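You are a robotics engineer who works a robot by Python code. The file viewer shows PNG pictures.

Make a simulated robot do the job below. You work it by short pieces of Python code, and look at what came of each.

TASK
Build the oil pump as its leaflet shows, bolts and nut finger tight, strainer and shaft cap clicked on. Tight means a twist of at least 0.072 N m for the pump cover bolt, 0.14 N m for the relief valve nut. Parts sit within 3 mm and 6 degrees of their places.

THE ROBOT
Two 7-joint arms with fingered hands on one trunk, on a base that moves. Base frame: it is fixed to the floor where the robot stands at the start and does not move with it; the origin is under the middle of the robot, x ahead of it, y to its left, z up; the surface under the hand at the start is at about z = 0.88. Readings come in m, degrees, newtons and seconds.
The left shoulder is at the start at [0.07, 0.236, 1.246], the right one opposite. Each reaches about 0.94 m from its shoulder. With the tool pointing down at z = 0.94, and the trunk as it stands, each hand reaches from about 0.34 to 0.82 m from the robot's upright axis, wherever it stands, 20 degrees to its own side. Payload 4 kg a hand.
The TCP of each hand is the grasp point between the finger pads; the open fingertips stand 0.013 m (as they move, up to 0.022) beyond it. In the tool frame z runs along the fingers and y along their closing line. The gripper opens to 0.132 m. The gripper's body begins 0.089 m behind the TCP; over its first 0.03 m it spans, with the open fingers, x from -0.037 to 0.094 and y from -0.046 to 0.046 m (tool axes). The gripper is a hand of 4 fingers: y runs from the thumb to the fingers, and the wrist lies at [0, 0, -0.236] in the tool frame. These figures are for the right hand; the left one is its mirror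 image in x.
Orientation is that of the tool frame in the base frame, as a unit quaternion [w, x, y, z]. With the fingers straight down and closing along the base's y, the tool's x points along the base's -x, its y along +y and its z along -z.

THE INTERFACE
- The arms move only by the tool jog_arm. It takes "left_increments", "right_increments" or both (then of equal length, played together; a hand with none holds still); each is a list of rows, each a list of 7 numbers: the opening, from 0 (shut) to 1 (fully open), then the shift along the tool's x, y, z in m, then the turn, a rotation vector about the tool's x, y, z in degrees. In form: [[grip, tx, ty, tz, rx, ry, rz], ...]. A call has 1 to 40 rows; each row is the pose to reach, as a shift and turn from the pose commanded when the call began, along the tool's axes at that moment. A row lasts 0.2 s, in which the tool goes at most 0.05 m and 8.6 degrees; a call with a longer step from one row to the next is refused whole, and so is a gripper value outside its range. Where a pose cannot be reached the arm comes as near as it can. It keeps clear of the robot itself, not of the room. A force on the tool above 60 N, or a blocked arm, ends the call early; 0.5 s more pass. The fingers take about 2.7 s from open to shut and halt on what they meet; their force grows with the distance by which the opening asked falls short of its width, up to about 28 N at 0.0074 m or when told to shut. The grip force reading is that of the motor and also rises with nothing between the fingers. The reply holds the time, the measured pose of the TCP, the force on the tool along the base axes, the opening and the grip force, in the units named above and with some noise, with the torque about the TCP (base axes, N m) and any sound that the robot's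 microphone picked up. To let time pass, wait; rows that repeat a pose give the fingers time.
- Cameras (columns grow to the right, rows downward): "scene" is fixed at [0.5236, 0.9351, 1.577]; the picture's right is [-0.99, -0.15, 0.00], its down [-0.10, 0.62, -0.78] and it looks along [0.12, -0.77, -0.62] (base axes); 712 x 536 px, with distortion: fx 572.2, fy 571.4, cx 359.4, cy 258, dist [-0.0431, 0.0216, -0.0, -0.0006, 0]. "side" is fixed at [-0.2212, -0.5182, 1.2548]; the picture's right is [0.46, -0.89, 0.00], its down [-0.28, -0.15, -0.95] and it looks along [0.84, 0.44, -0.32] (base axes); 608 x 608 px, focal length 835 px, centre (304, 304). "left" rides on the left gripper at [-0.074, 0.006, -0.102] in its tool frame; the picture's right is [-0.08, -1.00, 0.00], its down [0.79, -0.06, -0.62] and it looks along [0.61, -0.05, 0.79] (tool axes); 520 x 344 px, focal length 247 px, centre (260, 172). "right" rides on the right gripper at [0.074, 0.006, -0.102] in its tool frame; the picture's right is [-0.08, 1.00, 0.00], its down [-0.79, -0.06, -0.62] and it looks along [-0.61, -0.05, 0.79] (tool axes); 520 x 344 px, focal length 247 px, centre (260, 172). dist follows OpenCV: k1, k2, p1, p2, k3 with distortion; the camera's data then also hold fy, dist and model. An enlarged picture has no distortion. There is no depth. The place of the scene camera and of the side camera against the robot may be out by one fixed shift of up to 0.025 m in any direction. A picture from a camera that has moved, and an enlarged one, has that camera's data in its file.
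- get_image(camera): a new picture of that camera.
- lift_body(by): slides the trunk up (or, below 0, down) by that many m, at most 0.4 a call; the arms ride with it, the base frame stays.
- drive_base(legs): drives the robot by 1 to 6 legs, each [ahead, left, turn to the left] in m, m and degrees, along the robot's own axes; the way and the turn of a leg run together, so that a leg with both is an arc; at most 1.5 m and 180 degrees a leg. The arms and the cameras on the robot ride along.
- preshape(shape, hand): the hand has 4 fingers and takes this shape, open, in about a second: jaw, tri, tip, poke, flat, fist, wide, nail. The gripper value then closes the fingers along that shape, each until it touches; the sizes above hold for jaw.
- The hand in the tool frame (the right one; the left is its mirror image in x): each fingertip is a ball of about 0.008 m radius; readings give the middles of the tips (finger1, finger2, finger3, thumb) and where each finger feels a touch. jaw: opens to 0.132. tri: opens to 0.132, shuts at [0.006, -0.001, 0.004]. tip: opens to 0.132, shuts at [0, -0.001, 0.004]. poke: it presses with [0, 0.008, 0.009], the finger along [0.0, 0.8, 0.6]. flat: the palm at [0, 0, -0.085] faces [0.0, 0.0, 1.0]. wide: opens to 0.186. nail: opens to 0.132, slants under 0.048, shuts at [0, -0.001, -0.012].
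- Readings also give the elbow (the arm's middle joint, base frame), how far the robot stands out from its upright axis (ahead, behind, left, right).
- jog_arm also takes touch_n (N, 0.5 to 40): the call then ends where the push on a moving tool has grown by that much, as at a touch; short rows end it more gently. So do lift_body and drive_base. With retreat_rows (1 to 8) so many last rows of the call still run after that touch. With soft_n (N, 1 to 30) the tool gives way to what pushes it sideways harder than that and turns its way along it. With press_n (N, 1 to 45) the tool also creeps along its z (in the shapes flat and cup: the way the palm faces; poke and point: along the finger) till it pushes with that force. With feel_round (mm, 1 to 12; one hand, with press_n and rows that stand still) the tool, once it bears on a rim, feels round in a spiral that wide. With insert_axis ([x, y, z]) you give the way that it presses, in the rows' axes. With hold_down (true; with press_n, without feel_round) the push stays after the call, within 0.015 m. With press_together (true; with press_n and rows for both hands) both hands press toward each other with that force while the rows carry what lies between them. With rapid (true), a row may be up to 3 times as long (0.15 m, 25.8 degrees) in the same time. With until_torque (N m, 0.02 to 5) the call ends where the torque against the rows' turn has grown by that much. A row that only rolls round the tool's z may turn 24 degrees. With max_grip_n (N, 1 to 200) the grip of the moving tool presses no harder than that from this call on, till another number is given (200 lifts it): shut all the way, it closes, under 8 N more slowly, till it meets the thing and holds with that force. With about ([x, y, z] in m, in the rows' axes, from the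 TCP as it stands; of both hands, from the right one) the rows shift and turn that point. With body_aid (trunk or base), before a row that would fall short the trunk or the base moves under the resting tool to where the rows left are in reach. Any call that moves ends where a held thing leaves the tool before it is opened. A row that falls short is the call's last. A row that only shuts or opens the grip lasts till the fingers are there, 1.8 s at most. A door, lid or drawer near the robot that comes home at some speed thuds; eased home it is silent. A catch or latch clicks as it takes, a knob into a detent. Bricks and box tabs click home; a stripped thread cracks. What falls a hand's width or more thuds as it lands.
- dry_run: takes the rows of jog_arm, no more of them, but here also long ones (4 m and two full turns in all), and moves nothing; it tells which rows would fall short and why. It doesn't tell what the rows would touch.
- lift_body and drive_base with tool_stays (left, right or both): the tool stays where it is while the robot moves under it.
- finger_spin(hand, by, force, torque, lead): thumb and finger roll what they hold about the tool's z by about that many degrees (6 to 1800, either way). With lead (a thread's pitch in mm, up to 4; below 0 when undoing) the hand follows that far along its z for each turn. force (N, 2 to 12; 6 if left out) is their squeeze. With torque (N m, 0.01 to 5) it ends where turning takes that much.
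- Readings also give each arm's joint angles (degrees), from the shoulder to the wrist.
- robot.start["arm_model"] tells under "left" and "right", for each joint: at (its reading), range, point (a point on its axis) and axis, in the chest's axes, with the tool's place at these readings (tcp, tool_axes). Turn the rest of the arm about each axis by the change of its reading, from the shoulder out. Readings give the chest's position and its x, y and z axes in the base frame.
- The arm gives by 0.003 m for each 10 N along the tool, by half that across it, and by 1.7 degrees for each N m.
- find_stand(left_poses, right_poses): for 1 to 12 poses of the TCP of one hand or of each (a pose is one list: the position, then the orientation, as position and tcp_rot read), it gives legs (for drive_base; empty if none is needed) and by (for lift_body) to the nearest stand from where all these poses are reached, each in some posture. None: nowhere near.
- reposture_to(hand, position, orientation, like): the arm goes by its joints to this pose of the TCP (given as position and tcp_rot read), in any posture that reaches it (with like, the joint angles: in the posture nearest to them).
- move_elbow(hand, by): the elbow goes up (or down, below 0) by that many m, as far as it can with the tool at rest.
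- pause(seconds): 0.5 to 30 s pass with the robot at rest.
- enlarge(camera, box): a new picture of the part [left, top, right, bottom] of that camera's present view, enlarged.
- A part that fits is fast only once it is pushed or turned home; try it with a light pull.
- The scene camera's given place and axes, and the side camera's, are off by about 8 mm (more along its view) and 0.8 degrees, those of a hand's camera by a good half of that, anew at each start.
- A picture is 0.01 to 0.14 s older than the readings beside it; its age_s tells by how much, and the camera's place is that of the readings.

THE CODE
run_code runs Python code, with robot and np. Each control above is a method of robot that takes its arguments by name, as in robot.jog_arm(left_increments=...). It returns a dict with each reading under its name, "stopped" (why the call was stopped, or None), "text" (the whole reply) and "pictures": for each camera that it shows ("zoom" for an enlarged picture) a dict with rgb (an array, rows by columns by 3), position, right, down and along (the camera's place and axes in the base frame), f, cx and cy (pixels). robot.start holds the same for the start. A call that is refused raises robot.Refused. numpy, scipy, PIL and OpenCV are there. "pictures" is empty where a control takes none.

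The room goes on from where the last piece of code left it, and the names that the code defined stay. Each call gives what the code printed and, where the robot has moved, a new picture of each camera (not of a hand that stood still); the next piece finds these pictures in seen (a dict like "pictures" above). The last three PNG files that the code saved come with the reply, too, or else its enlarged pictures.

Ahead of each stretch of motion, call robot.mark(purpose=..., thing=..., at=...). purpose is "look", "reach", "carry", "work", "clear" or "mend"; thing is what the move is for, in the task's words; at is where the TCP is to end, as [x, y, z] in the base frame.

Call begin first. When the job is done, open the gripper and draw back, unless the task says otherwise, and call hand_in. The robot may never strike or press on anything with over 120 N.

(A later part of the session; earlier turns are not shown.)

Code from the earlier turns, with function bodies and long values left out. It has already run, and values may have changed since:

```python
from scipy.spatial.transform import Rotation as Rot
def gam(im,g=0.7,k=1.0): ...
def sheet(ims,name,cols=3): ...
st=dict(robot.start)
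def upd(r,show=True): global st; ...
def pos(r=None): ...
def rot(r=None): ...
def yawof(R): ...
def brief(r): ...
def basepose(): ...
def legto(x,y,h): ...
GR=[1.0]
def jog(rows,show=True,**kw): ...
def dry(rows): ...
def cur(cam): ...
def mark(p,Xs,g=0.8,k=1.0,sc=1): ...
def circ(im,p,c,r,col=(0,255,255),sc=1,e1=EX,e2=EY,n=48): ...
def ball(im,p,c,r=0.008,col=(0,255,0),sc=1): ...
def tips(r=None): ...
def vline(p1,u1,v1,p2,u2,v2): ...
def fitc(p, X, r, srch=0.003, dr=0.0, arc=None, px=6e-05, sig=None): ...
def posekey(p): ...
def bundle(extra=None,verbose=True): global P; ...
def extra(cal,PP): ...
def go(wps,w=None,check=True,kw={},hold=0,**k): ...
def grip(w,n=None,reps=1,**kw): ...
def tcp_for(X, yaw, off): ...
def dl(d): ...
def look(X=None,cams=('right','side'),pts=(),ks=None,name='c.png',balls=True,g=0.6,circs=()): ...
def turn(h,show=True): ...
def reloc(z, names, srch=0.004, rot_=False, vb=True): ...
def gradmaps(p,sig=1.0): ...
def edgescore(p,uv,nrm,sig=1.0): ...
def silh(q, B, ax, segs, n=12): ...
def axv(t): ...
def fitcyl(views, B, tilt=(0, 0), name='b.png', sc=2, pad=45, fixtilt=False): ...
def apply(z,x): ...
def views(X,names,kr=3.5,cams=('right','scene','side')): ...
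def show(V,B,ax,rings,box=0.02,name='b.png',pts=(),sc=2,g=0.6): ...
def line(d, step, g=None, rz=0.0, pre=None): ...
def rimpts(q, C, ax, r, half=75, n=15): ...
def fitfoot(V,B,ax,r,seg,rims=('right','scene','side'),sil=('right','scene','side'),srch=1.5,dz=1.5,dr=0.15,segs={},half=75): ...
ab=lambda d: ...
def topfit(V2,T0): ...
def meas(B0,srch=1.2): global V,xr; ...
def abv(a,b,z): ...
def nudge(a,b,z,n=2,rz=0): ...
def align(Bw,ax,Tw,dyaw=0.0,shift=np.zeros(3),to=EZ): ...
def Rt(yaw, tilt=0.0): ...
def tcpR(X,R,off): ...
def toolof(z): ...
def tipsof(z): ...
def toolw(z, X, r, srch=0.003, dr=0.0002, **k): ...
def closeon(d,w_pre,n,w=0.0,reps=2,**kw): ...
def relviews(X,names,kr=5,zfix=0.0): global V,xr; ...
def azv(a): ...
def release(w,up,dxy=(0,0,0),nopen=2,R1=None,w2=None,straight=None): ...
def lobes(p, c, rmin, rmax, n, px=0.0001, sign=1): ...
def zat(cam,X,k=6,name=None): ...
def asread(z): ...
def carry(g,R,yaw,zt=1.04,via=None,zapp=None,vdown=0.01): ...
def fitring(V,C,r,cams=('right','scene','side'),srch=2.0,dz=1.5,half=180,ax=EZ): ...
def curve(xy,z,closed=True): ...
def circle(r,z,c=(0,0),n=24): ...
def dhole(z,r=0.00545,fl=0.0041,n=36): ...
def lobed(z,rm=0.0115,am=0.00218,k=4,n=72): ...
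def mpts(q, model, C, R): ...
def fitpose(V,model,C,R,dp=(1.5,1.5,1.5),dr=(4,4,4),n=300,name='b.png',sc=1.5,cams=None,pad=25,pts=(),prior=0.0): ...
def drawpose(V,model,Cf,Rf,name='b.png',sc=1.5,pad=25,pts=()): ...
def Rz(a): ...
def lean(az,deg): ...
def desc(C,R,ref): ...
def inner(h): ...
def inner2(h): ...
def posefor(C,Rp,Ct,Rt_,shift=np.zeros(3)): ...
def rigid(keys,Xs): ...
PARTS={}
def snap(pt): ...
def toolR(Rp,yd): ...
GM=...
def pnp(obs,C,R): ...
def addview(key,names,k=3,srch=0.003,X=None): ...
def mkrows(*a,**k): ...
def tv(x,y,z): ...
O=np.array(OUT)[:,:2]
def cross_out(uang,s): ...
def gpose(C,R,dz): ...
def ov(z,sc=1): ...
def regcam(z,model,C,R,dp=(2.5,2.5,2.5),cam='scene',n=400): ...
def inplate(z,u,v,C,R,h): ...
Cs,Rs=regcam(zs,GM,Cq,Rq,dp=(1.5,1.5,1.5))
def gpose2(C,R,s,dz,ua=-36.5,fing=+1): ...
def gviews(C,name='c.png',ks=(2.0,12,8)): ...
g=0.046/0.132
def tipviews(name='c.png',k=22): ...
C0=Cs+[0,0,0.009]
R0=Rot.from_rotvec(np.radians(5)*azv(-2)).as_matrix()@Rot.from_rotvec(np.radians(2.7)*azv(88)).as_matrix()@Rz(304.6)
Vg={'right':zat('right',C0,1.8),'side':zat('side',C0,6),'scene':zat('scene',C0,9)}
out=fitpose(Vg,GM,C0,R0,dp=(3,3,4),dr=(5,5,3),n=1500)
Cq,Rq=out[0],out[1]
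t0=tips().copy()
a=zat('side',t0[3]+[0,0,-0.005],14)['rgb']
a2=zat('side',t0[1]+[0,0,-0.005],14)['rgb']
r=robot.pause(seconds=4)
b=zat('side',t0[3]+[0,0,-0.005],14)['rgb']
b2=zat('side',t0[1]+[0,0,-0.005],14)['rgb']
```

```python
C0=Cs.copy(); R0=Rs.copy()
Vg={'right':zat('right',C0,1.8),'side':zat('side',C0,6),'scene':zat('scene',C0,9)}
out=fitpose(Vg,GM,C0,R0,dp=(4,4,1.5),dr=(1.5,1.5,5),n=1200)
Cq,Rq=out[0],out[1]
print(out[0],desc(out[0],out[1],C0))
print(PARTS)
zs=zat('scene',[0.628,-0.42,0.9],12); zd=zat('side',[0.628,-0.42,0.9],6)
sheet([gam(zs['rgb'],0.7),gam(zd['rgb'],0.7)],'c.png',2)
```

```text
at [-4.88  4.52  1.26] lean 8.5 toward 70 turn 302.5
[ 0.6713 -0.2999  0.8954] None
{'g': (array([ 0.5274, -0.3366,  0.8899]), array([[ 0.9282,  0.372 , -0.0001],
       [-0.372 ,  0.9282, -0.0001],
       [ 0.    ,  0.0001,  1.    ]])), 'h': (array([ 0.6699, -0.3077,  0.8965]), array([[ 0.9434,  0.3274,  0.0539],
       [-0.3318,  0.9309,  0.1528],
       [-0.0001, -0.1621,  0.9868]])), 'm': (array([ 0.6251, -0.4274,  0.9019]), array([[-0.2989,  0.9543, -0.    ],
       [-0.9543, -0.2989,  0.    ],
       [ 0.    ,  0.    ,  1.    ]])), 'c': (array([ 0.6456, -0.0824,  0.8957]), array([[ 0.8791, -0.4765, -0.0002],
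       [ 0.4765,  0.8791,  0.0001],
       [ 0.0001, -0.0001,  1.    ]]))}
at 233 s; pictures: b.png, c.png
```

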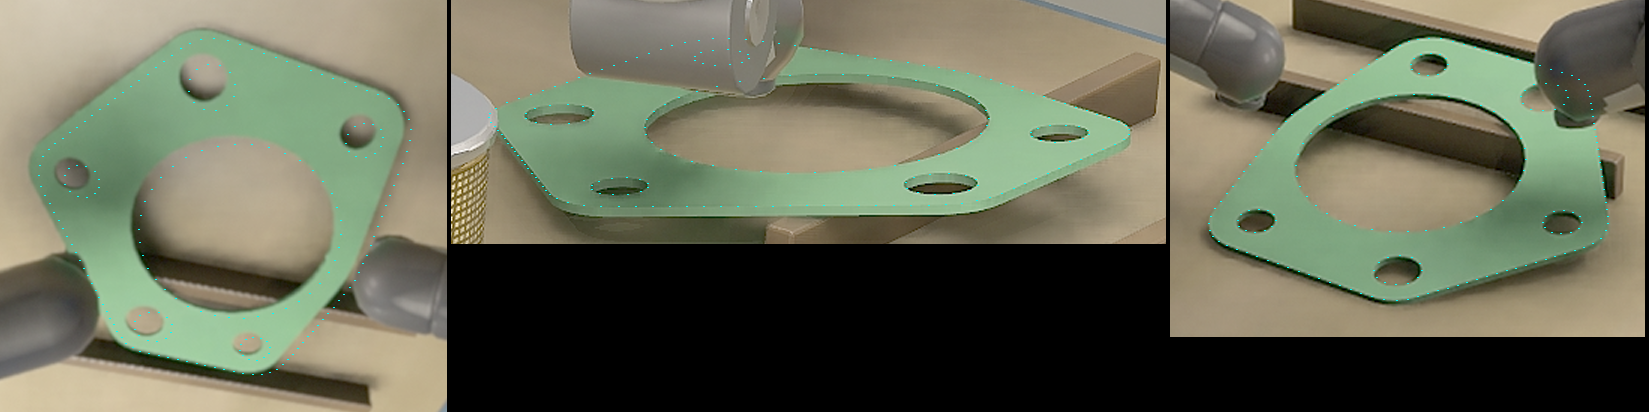

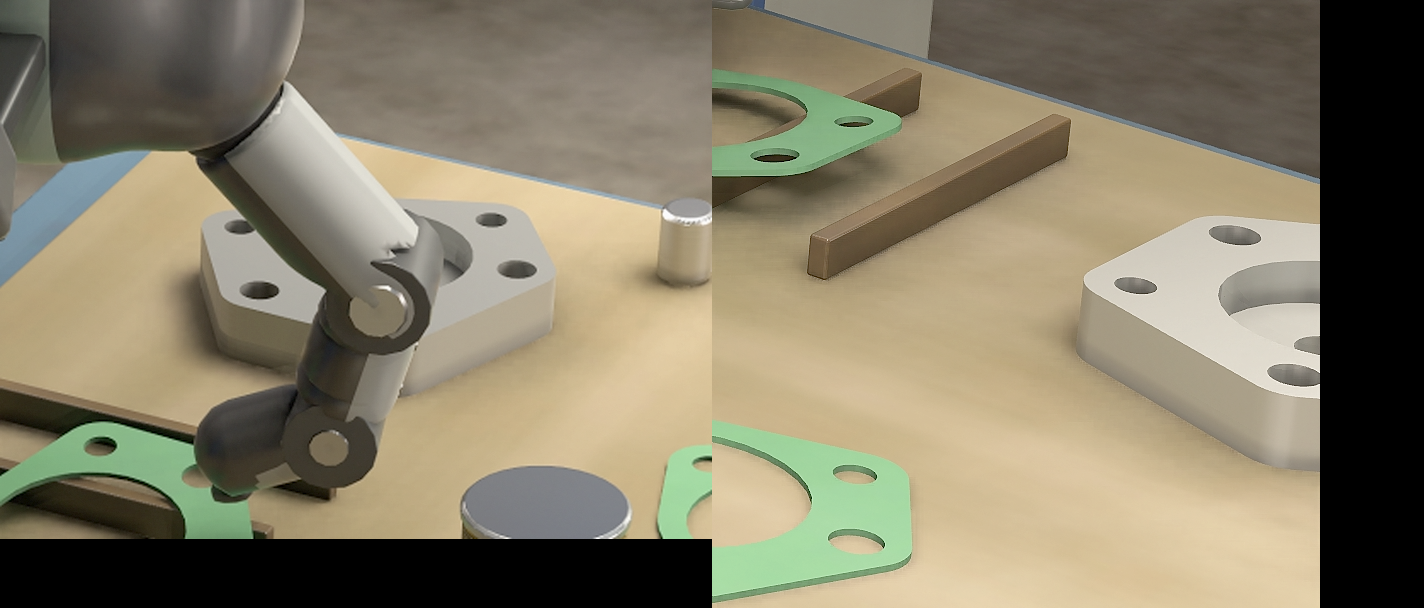

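```python
Cm0=np.array([0.628,-0.418,0.9019]); Rm0=Rz(252.6)
Vm={'right':zat('right',Cm0,3),'side':zat('side',Cm0,5),'scene':zat('scene',Cm0,10)}
out=fitpose(Vm,GM[:7],Cm0,Rm0,dp=(8,8,0.5),dr=(0.2,0.2,12),n=2500,cams=('side','scene'),name='a.png')
Cm,Rm=out[0],out[1]; print(Cm,desc(Cm,Rm,Cm0))
pg,Rg=gpose2(Cq,Rq,-0.0015,0.0085)
print(pg,yawof(Rg),pos())
```

```text
at [-2.09 -6.5  -0.14] lean 0.1 toward -82 turn 252.1
[ 0.6239 -0.4235  0.9018] None
[ 0.6695 -0.2971  0.9037] -94.19677993094427 [ 0.6717 -0.2972  0.9065]
at 233 s; pictures: a.png
```

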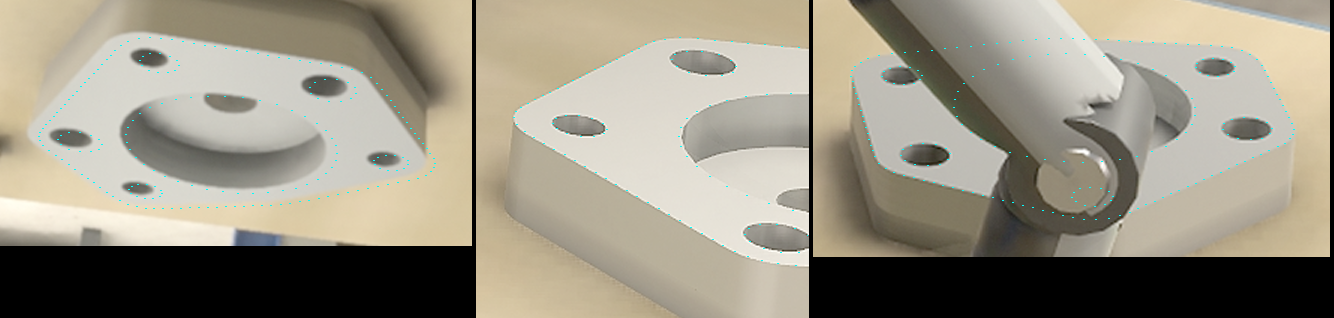

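```python
Cr,Rr=regcam(Vg['right'],GM,Cq,Rq,cam='right',dp=(3,3,0.3)); print((Cr-Cq)*1e3)
Cu=Cq+np.r_[(Cr-Cq)[:2]*0.7,0]
pg,Rg=gpose2(Cu,Rq,-0.0015,0.0095)
Rg2=Rg@Rot.from_rotvec([0,np.radians(4.0),0]).as_matrix()
if abs(Rg2[2,0])>abs(Rg[2,0]): Rg2=Rg@Rot.from_rotvec([0,np.radians(-4.0),0]).as_matrix()
print(pg)
robot.mark(purpose="mend",thing="gasket",at=list(map(float,pg)))
d=dl(pg-pos()); rv=Rot.from_matrix(rot().T@Rg2).as_rotvec(degrees=True)
g=0.057/0.132
r=jog([[g,*(np.array(d)*0.5),*(rv*0.5)],[g,*d,*rv],[g,*d,*rv]])
print(st['right_fingertips'])
Vg=gviews(Cq)
```

```text
[-1.3647  1.6328 -0.12  ]
[ 0.6686 -0.2958  0.9047]
t 233.9 p [ 0.6701 -0.2957  0.9053] yaw -94.3 tilt [-2.82 -4.03] F [-0.8, 0.0, 0.0] w 0.056 gf 0.1 | stop: None
    ["right joints allow a turn about the tool's z of: [90.0, -350.0]"]
[[0.0232, 0.0959, -0.0057], [0.0004, 0.0356, -0.0045], [-0.023, 0.1018, -0.0118], [-0.0003, -0.037, -0.0075]]
at 234 s; pictures: scene, right, side, x.png, c.png
```

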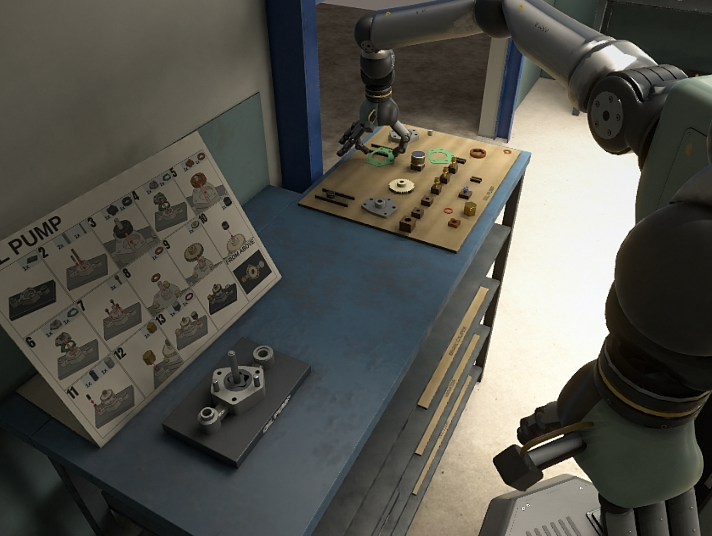

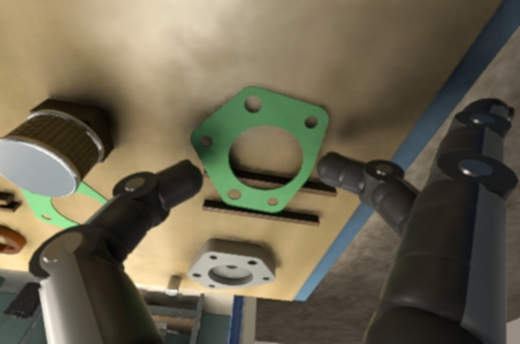

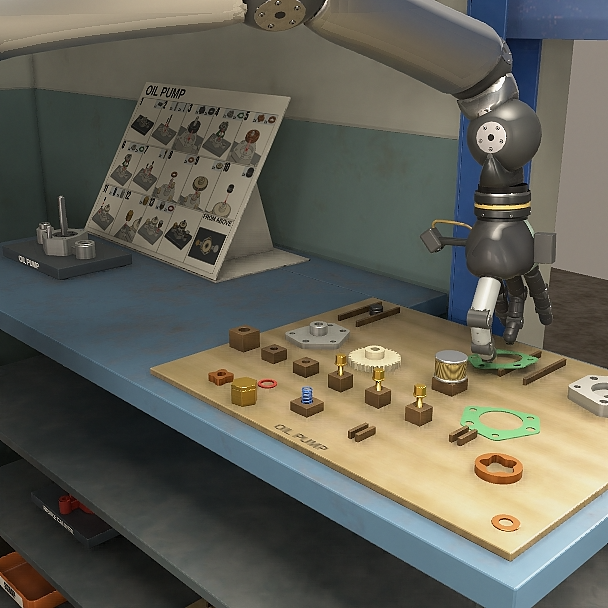

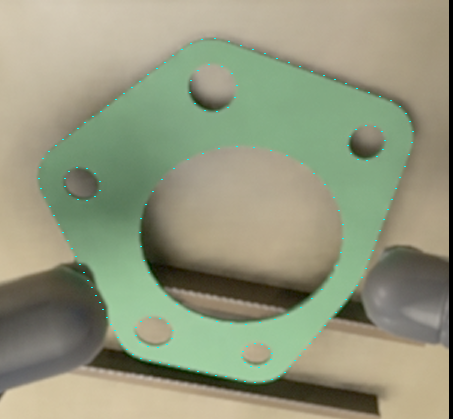

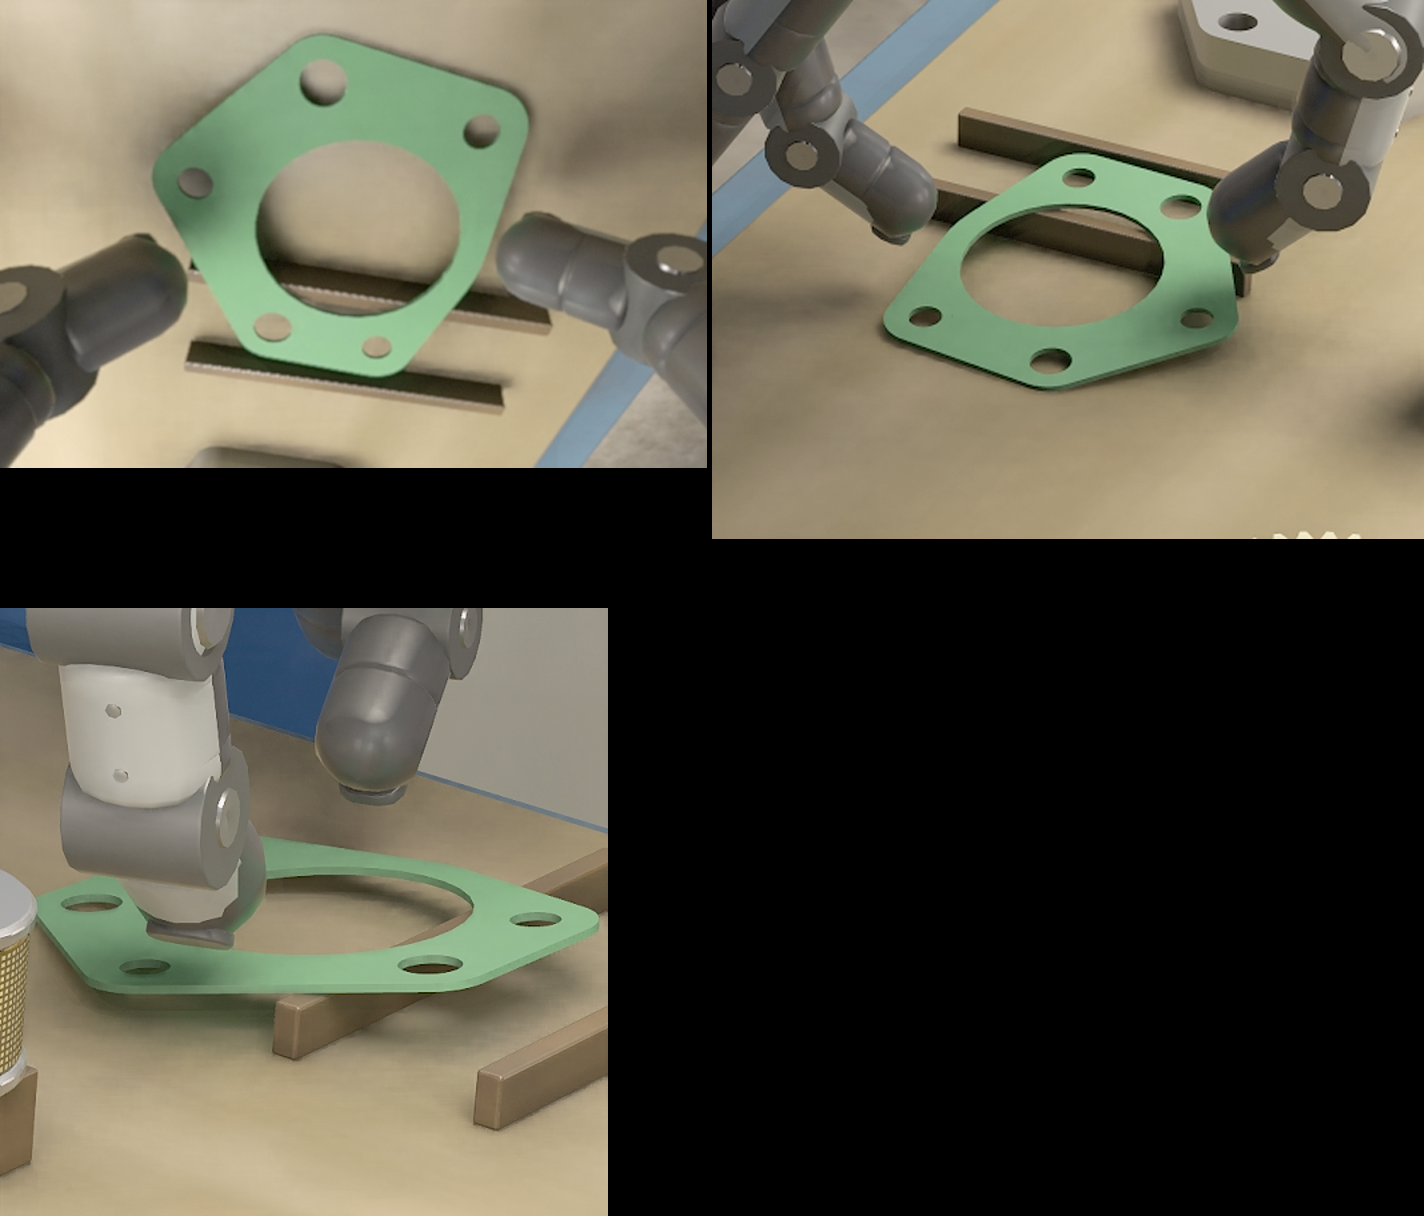

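```python
robot.mark(purpose="reach",thing="gasket",at=list(map(float,pos()+tv(-4.3,0,11))))
rows=[[g,-0.0025,0.0002,0.002,0,0,0],[g,-0.0043,0.0003,0.005,0,0,0]]+[[g,-0.0043,0.0003,z_,0,0,0] for z_ in (0.007,0.009,0.0105,0.012,0.013)]
r=jog(rows,touch_n=2.0,max_grip_n=1.5)
print(st['right_fingertips'],st.get('right_touch'))
Vg=gviews(Cq)
```

```text
t 236.3 p [ 0.67   -0.3033  0.8943] yaw -94.3 tilt [-2.82 -4.03] F [-0.3, -0.6, 3.0] w 0.057 gf 0.0 | stop: stopped in row 7 (right hand): the force on the tool changed by as much as was asked; the commanded pose now lies on the row's line, as far along as the tool got
    ['right_touch: [-, [0.0035, 0.0333, 0.0024], -, [-0.0008, -0.0334, -0.0004]]', "right joints allow a turn about the tool's z of: [90.0, -350.0]", "stopped in row 7 (right hand): the force on the tool changed by as much as was asked; the commanded pose now lies on the row's line, as far along as the tool got"]
[[0.0231, 0.0947, -0.0065], [-0.0003, 0.0372, -0.0039], [-0.023, 0.1018, -0.0118], [-0.0005, -0.0391, -0.0065]] [None, [0.0035, 0.0333, 0.0024], None, [-0.0008, -0.0334, -0.0004]]
at 236 s; pictures: scene, right, side, c.png
```

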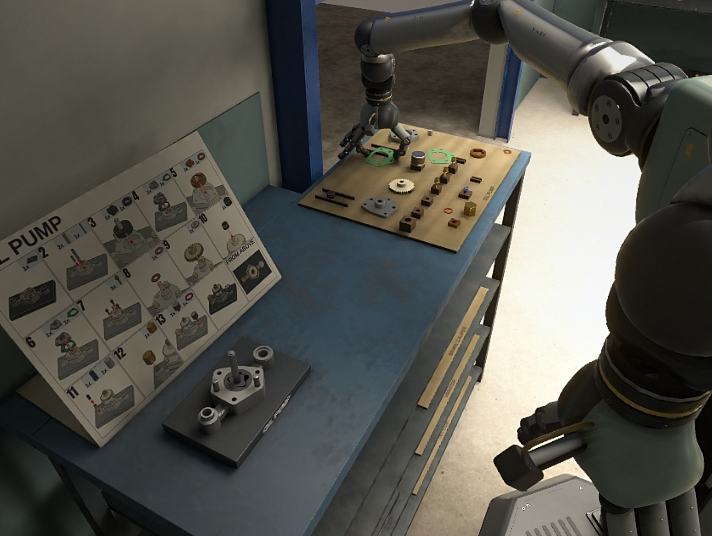

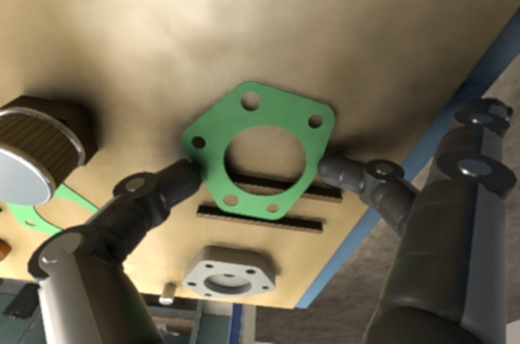

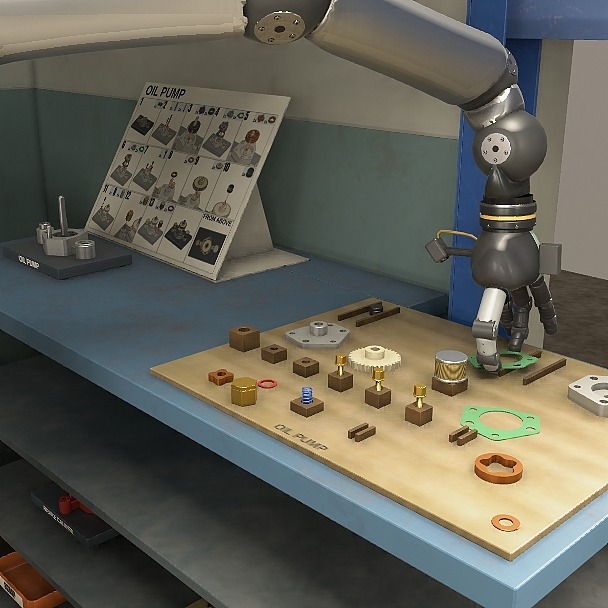

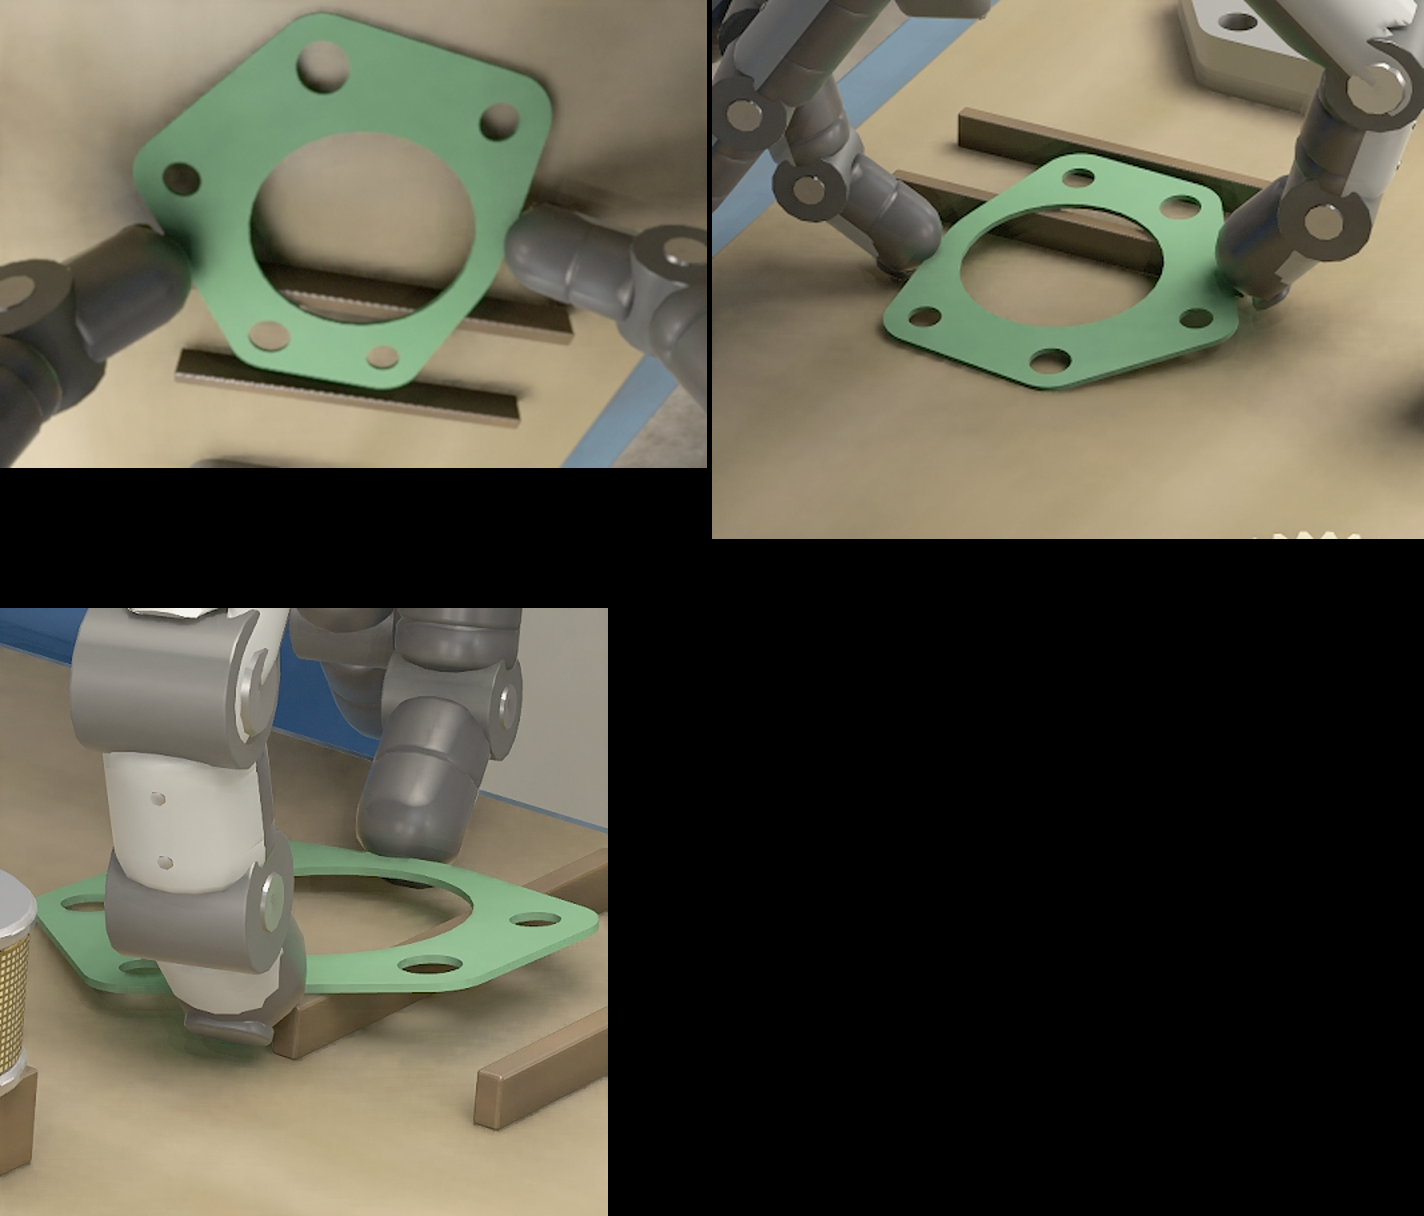

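```python
g=0.046/0.132
robot.mark(purpose="carry",thing="gasket",at=list(map(float,pos()+[0,0,0.005])))
r=jog([[g,0,0,0,0,0,0]]+[[g,0,0,-0.0005*i,0,0,0] for i in range(1,12)],max_grip_n=1.5)
print(st['right_fingertips'],st.get('right_touch'))
Vg=gviews(Cq)
```

```text
t 238.5 p [ 0.668  -0.3035  0.8973] yaw -94.3 tilt [-2.74 -3.95] F [0.0, 0.4, -0.1] w 0.0518 gf 1.4 | stop: stopped in row 9 (right hand): the held thing left the tool; the commanded pose is now the measured one
    ["right joints allow a turn about the tool's z of: [90.0, -350.0]", 'stopped in row 9 (right hand): the held thing left the tool; the commanded pose is now the measured one']
[[0.0232, 0.1026, -0.0123], [-0.0003, 0.0318, -0.0095], [-0.0235, 0.1033, -0.012], [0.0003, -0.0338, -0.0108]] None
at 239 s; pictures: scene, right, side, c.png
```

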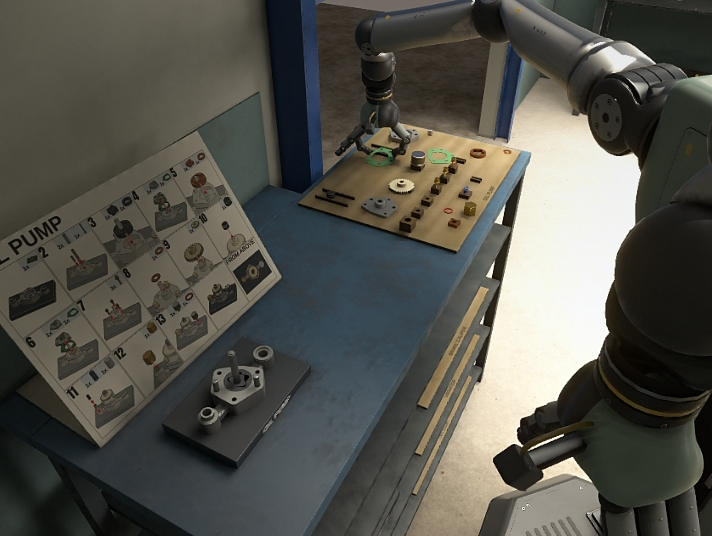

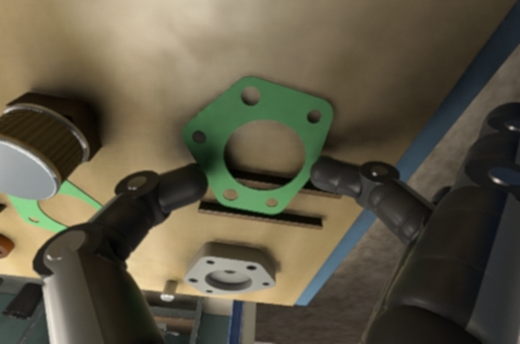

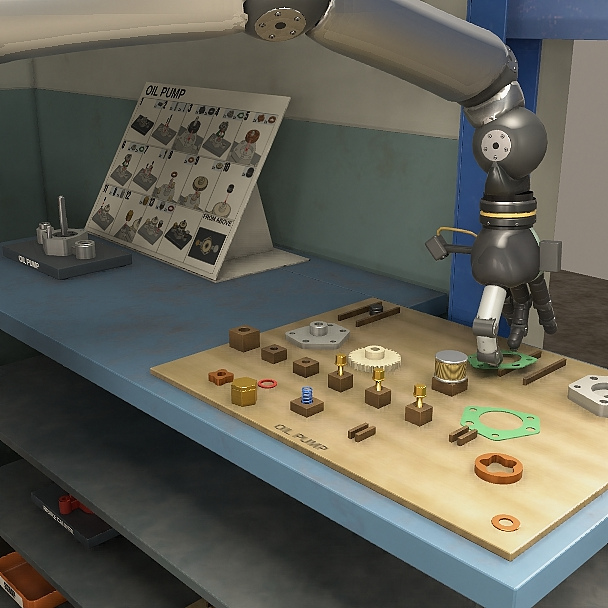

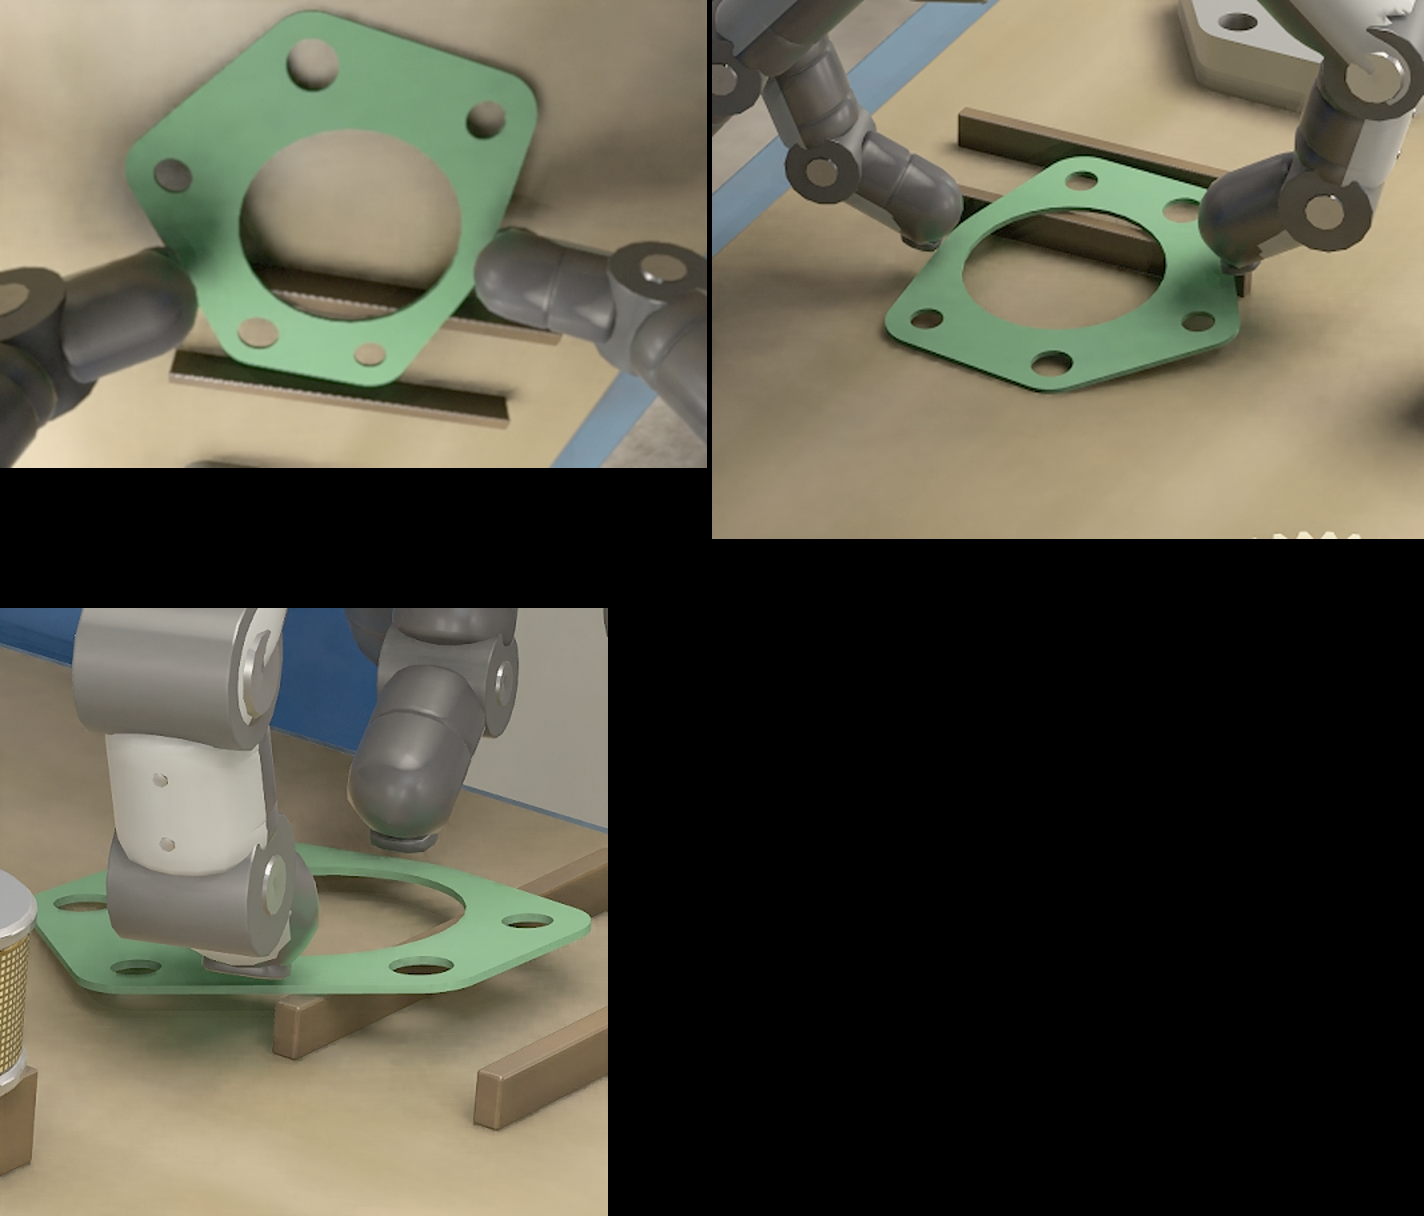

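```python
Vg={'right':zat('right',Cq,1.8),'side':zat('side',Cq,6),'scene':zat('scene',Cq,9)}
out=fitpose(Vg,GM,Cq,Rq,dp=(3,3,1),dr=(1,1,3),n=800,cams=('side','scene'))
Cq,Rq=out[0],out[1]; desc(Cq,Rq,pos())
PC=np.array([0.0022,0,0])
def ringpt(phi):
    u=azv(phi); n=azv(phi+90)[:2]; f=(O-PC[:2])@n; best=None
    for i in range(len(O)):
        j=(i+1)%len(O)
        if f[i]*f[j]<0:
            p=O[i]+(O[j]-O[i])*f[i]/(f[i]-f[j]); s=(p-PC[:2])@u[:2]
            if s>0: best=s
    return PC+u*0.021, PC+u*best
I_,O_=ringpt(123.4); print(I_,O_,np.linalg.norm(O_-I_))
Iw,Ow=Cq+Rq@I_,Cq+Rq@O_; print(Iw,Ow)
yd=(Iw-Ow); az=np.degrees(np.arctan2(yd[1],yd[0]))%360; print(az)
y=azv(az)*np.cos(np.radians(5))+np.array([0,0,np.sin(np.radians(5))]); x=azv(az+90); z=np.cross(x,y)
Rg=np.c_[x,y,z]; print(Rg.round(3),yawof(Rg))
pg=(Iw+Ow)/2+Rg[:,1]*0.0008; pg[2]=0.898
p=pos()
wps=[p+[0,0,0.075],np.array([pg[0],pg[1],0.975]),pg]
rows=mkrows(wps,g1=0.017/0.132,R1=Rg,yaw=az-90,rspan=(0.25,0.88),gspan=(0.2,0.7))
print(len(rows));print(np.round(rows,3)[::3]); print(dry(rows))
```

```text
at [ 1.29  5.1  -1.91] lean 8.4 toward 70 turn 302.1
[-0.0094  0.0175  0.    ] [-0.0183  0.0311  0.    ] 0.016289419171994935
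[ 0.6806 -0.282   0.8926] [ 0.6873 -0.2673  0.8902]
245.4769947667282
[[ 0.91  -0.413 -0.036]
 [-0.415 -0.906 -0.079]
 [ 0.     0.087 -0.996]] 155.47699476672818
37
[[   0.348   -0.      -0.      -0.007   -0.      -0.      -0.   ]
 [   0.314   -0.003   -0.002   -0.046   -1.149   -0.264  -11.411]
 [   0.288   -0.003   -0.002   -0.056   -3.317   -0.605  -34.36 ]
 [   0.263   -0.001   -0.001   -0.066   -5.247   -0.718  -57.332]
 [   0.237    0.003    0.001   -0.074   -6.876   -0.637  -80.329]
 [   0.212    0.011    0.004   -0.078   -8.134   -0.402 -103.349]
 [   0.186    0.018    0.008   -0.073   -8.934   -0.061 -126.393]
 [   0.161    0.022    0.01    -0.065   -9.164    0.324 -149.457]
 [   0.135    0.025    0.011   -0.056   -8.674    0.669 -172.539]
 [   0.129    0.026    0.012   -0.046   -7.243    0.853 -195.626]
 [   0.129    0.027    0.012   -0.036   -4.528    0.684 -218.696]
 [   0.129    0.027    0.012   -0.027    0.051   -0.163 -241.692]
 [   0.129    0.029    0.013   -0.003    2.256   -0.715 -249.644]]
every row is in reach
right fingertips at the last pose, as now bent (base frame): [[0.663, -0.376, 0.919], [0.671, -0.304, 0.909], [0.623, -0.352, 0.915], [0.698, -0.243, 0.905]]
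at 239 s; pictures: scene, side, b.png
```

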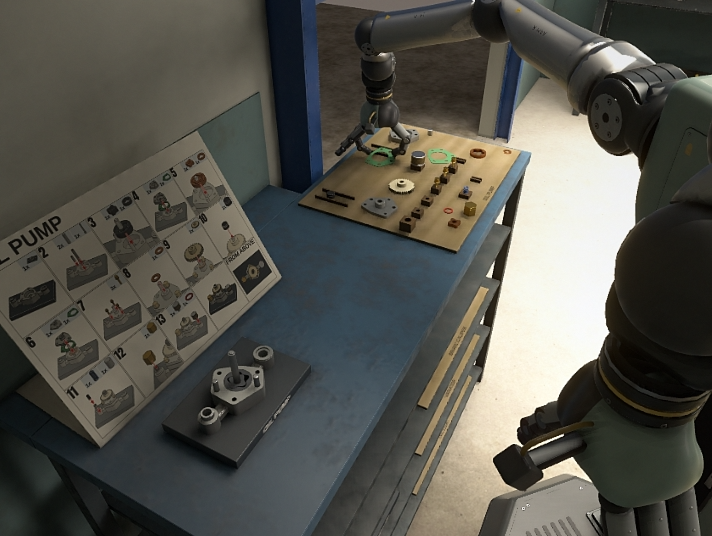

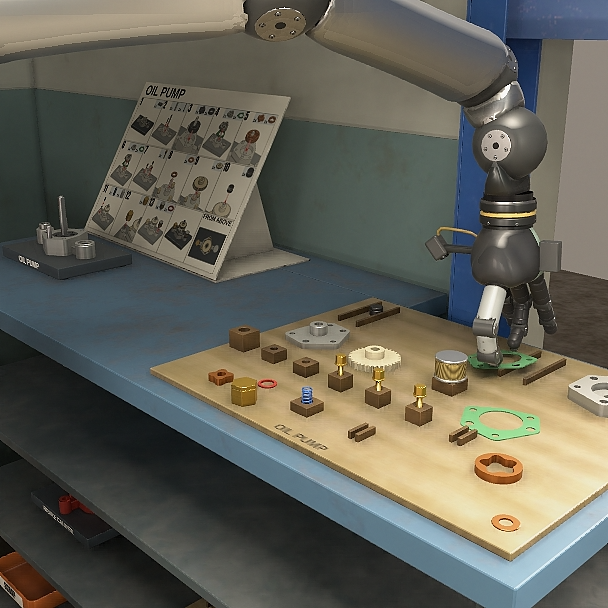

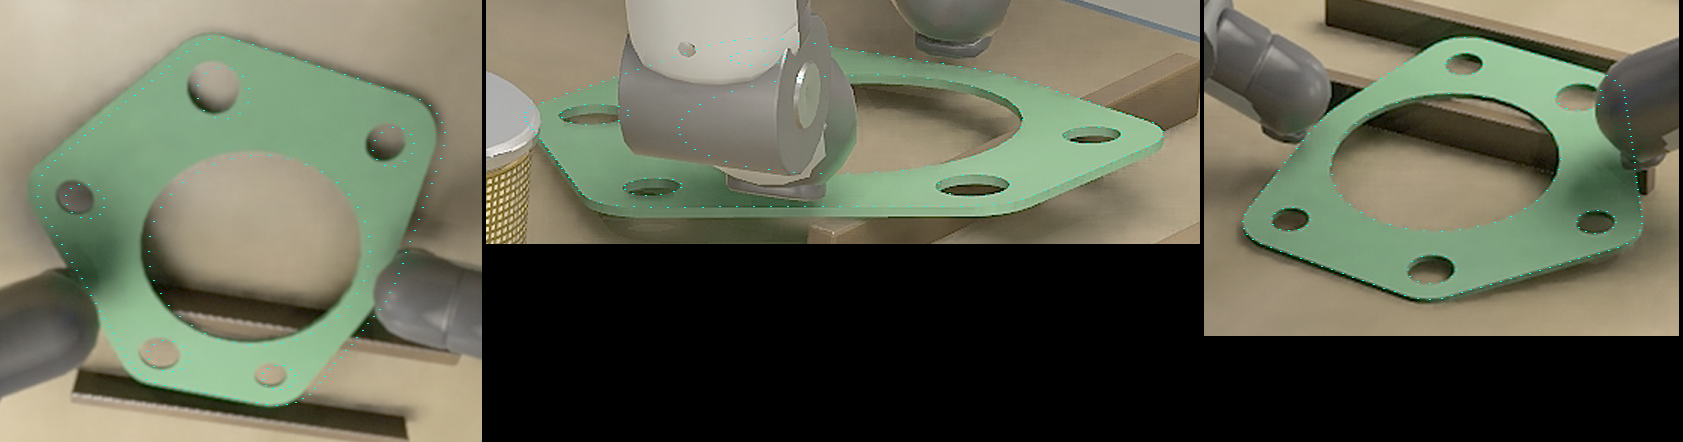

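```python
robot.mark(purpose="mend",thing="gasket",at=list(map(float,pg)))
r=jog(rows,max_grip_n=2)
print(st['right_fingertips'])
Vg=gviews((Iw+Ow)/2+[0,0,0.004],ks=(3.5,14,10))
```

```text
t 247.3 p [ 0.6838 -0.2749  0.8993] yaw 155.6 tilt [-1.91 -4.5 ] F [-0.2, -0.5, 0.2] w 0.0173 gf 0.1 | stop: None
    ["right joints allow a turn about the tool's z of: [340.0, -100.0]"]
[[0.023, 0.1034, -0.0122], [-0.0003, 0.0173, -0.0093], [-0.0235, 0.1033, -0.012], [0.0002, -0.019, -0.0126]]
at 247 s; pictures: scene, right, side, c.png
```

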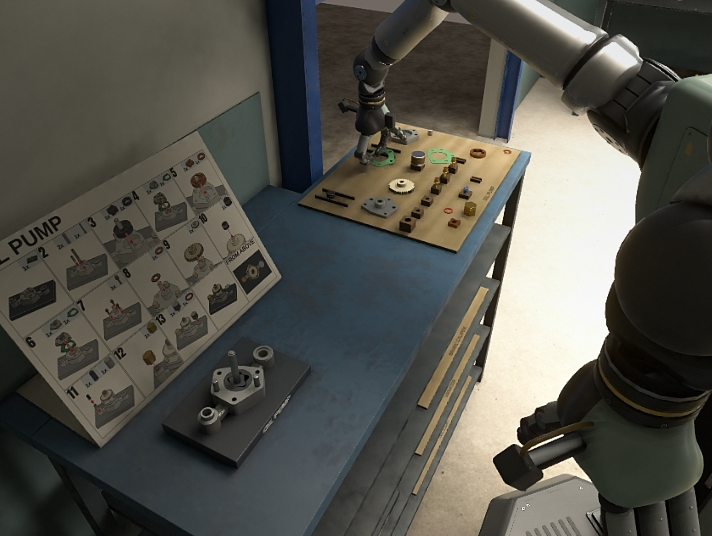

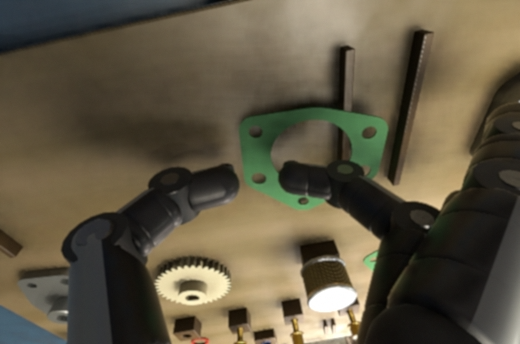

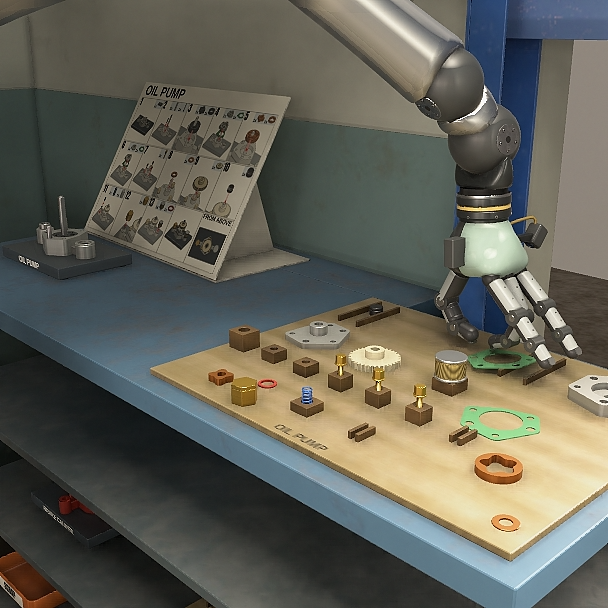

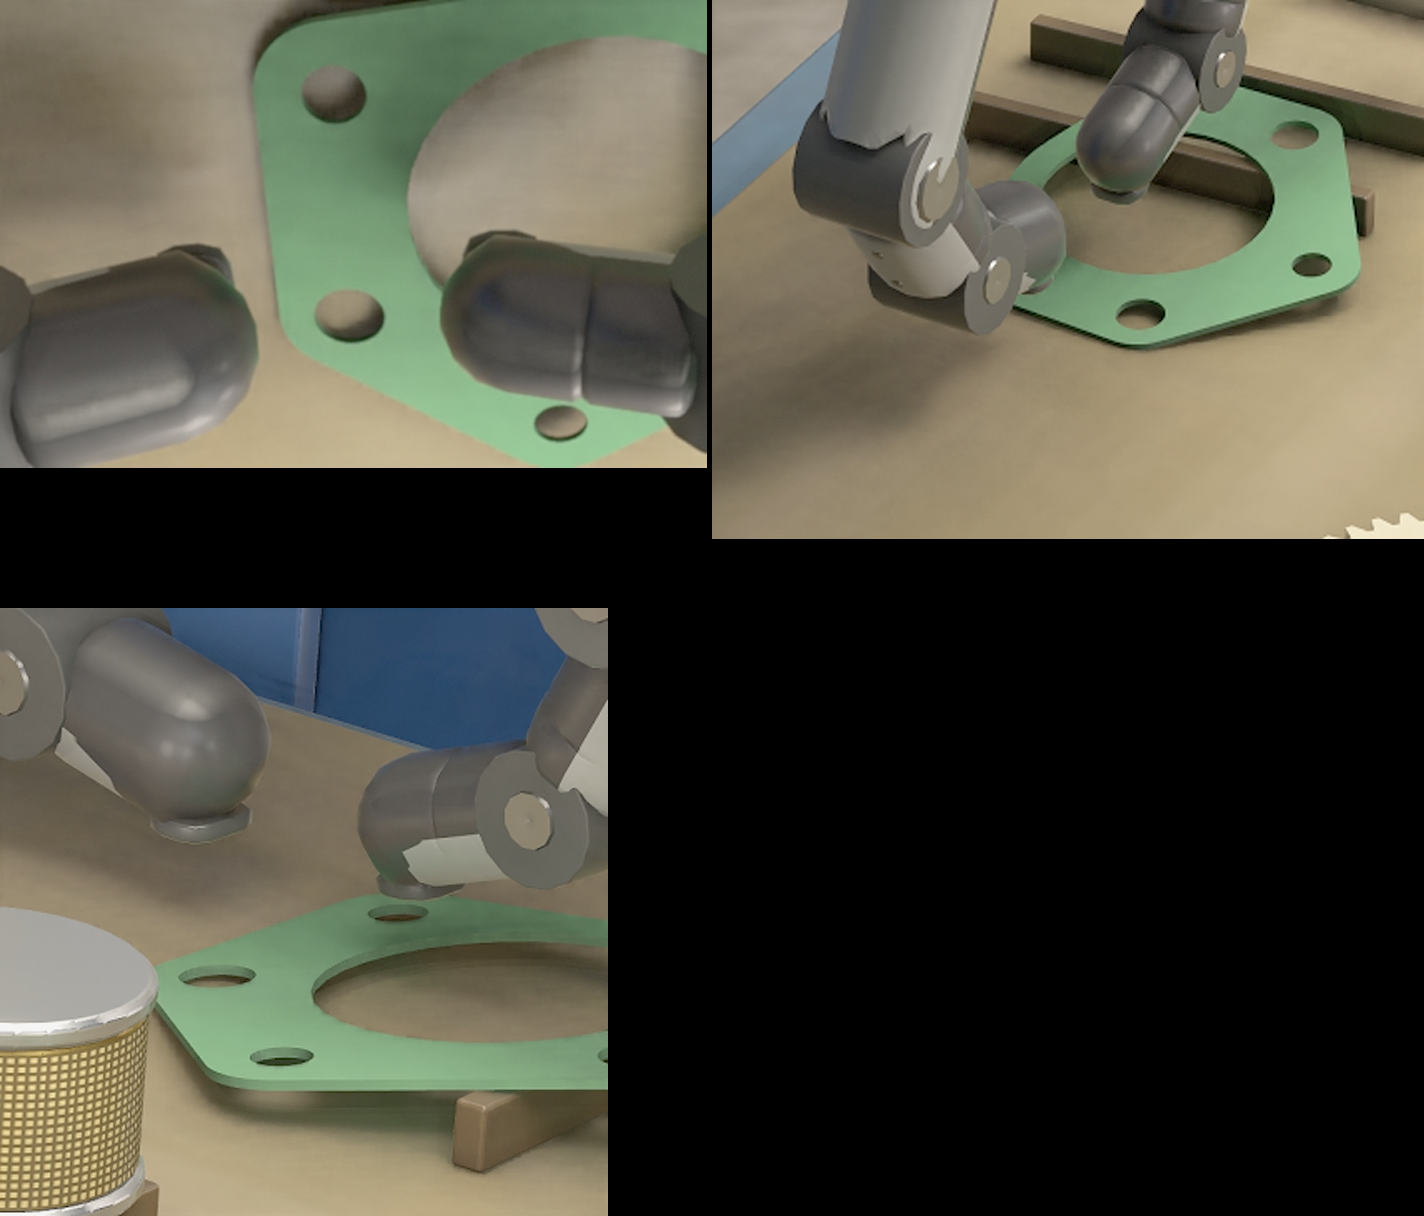

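```python
zr=zat('right',Cq,1.8)
Cr,Rr=regcam(zr,GM,Cq,Rq,cam='right',dp=(3,3,1.5),n=600); print((Cr-Cq)*1e3)
for nm,X in (('I',I_),('O',O_)):
    print(nm,(rot().T@(Cr+Rr@X-pos())*1e3).round(1),(rot().T@(Cq+Rq@X-pos())*1e3).round(1))
```

```text
[0.6976 1.4661 0.4944]
I [0.  5.6 7. ] [0.  7.2 7.4]
O [  0.  -10.6   8.2] [ 0.1 -9.1  8.4]
at 247 s; pictures: x.png
```

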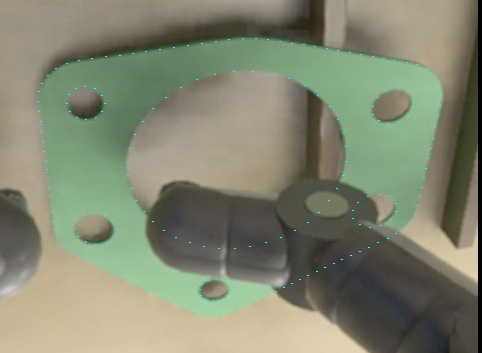

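```python
robot.mark(purpose="reach",thing="gasket",at=list(map(float,pos()+tv(0,-1.3,10.5))))
g=GR[0]
rows=[[g,0,-0.0007,0.003,-1,0,0],[g,0,-0.0013,0.006,-2,0,0]]+[[g,0,-0.0013,z_,-2,0,0] for z_ in (0.008,0.0095,0.011,0.0125,0.014)]
r=jog(rows,touch_n=1.8)
print(st['right_fingertips'],st.get('right_touch'))
Xr=(Iw+Ow)/2+[0,0,0.002]
Vg=gviews(Xr,ks=(3.5,14,10))
```

```text
t 249.1 p [ 0.6847 -0.273   0.887 ] yaw 155.7 tilt [-2.67 -6.44] F [0.0, -1.1, 1.5] w 0.0175 gf 0.2 | stop: stopped in row 7 (right hand): the force on the tool changed by as much as was asked; the commanded pose now lies on the row's line, as far along as the tool got
    ['right_touch: [-, -, -, [0.0004, -0.0187, -0.0037]]', "right joints allow a turn about the tool's z of: [330.0, -90.0]", "stopped in row 7 (right hand): the force on the tool changed by as much as was asked; the commanded pose now lies on the row's line, as far along as the tool got"]
[[0.023, 0.1034, -0.0122], [-0.0003, 0.0173, -0.0093], [-0.0235, 0.1033, -0.012], [0.0004, -0.0186, -0.0133]] [None, None, None, [0.0004, -0.0187, -0.0037]]
at 249 s; pictures: scene, right, side, c.png
```

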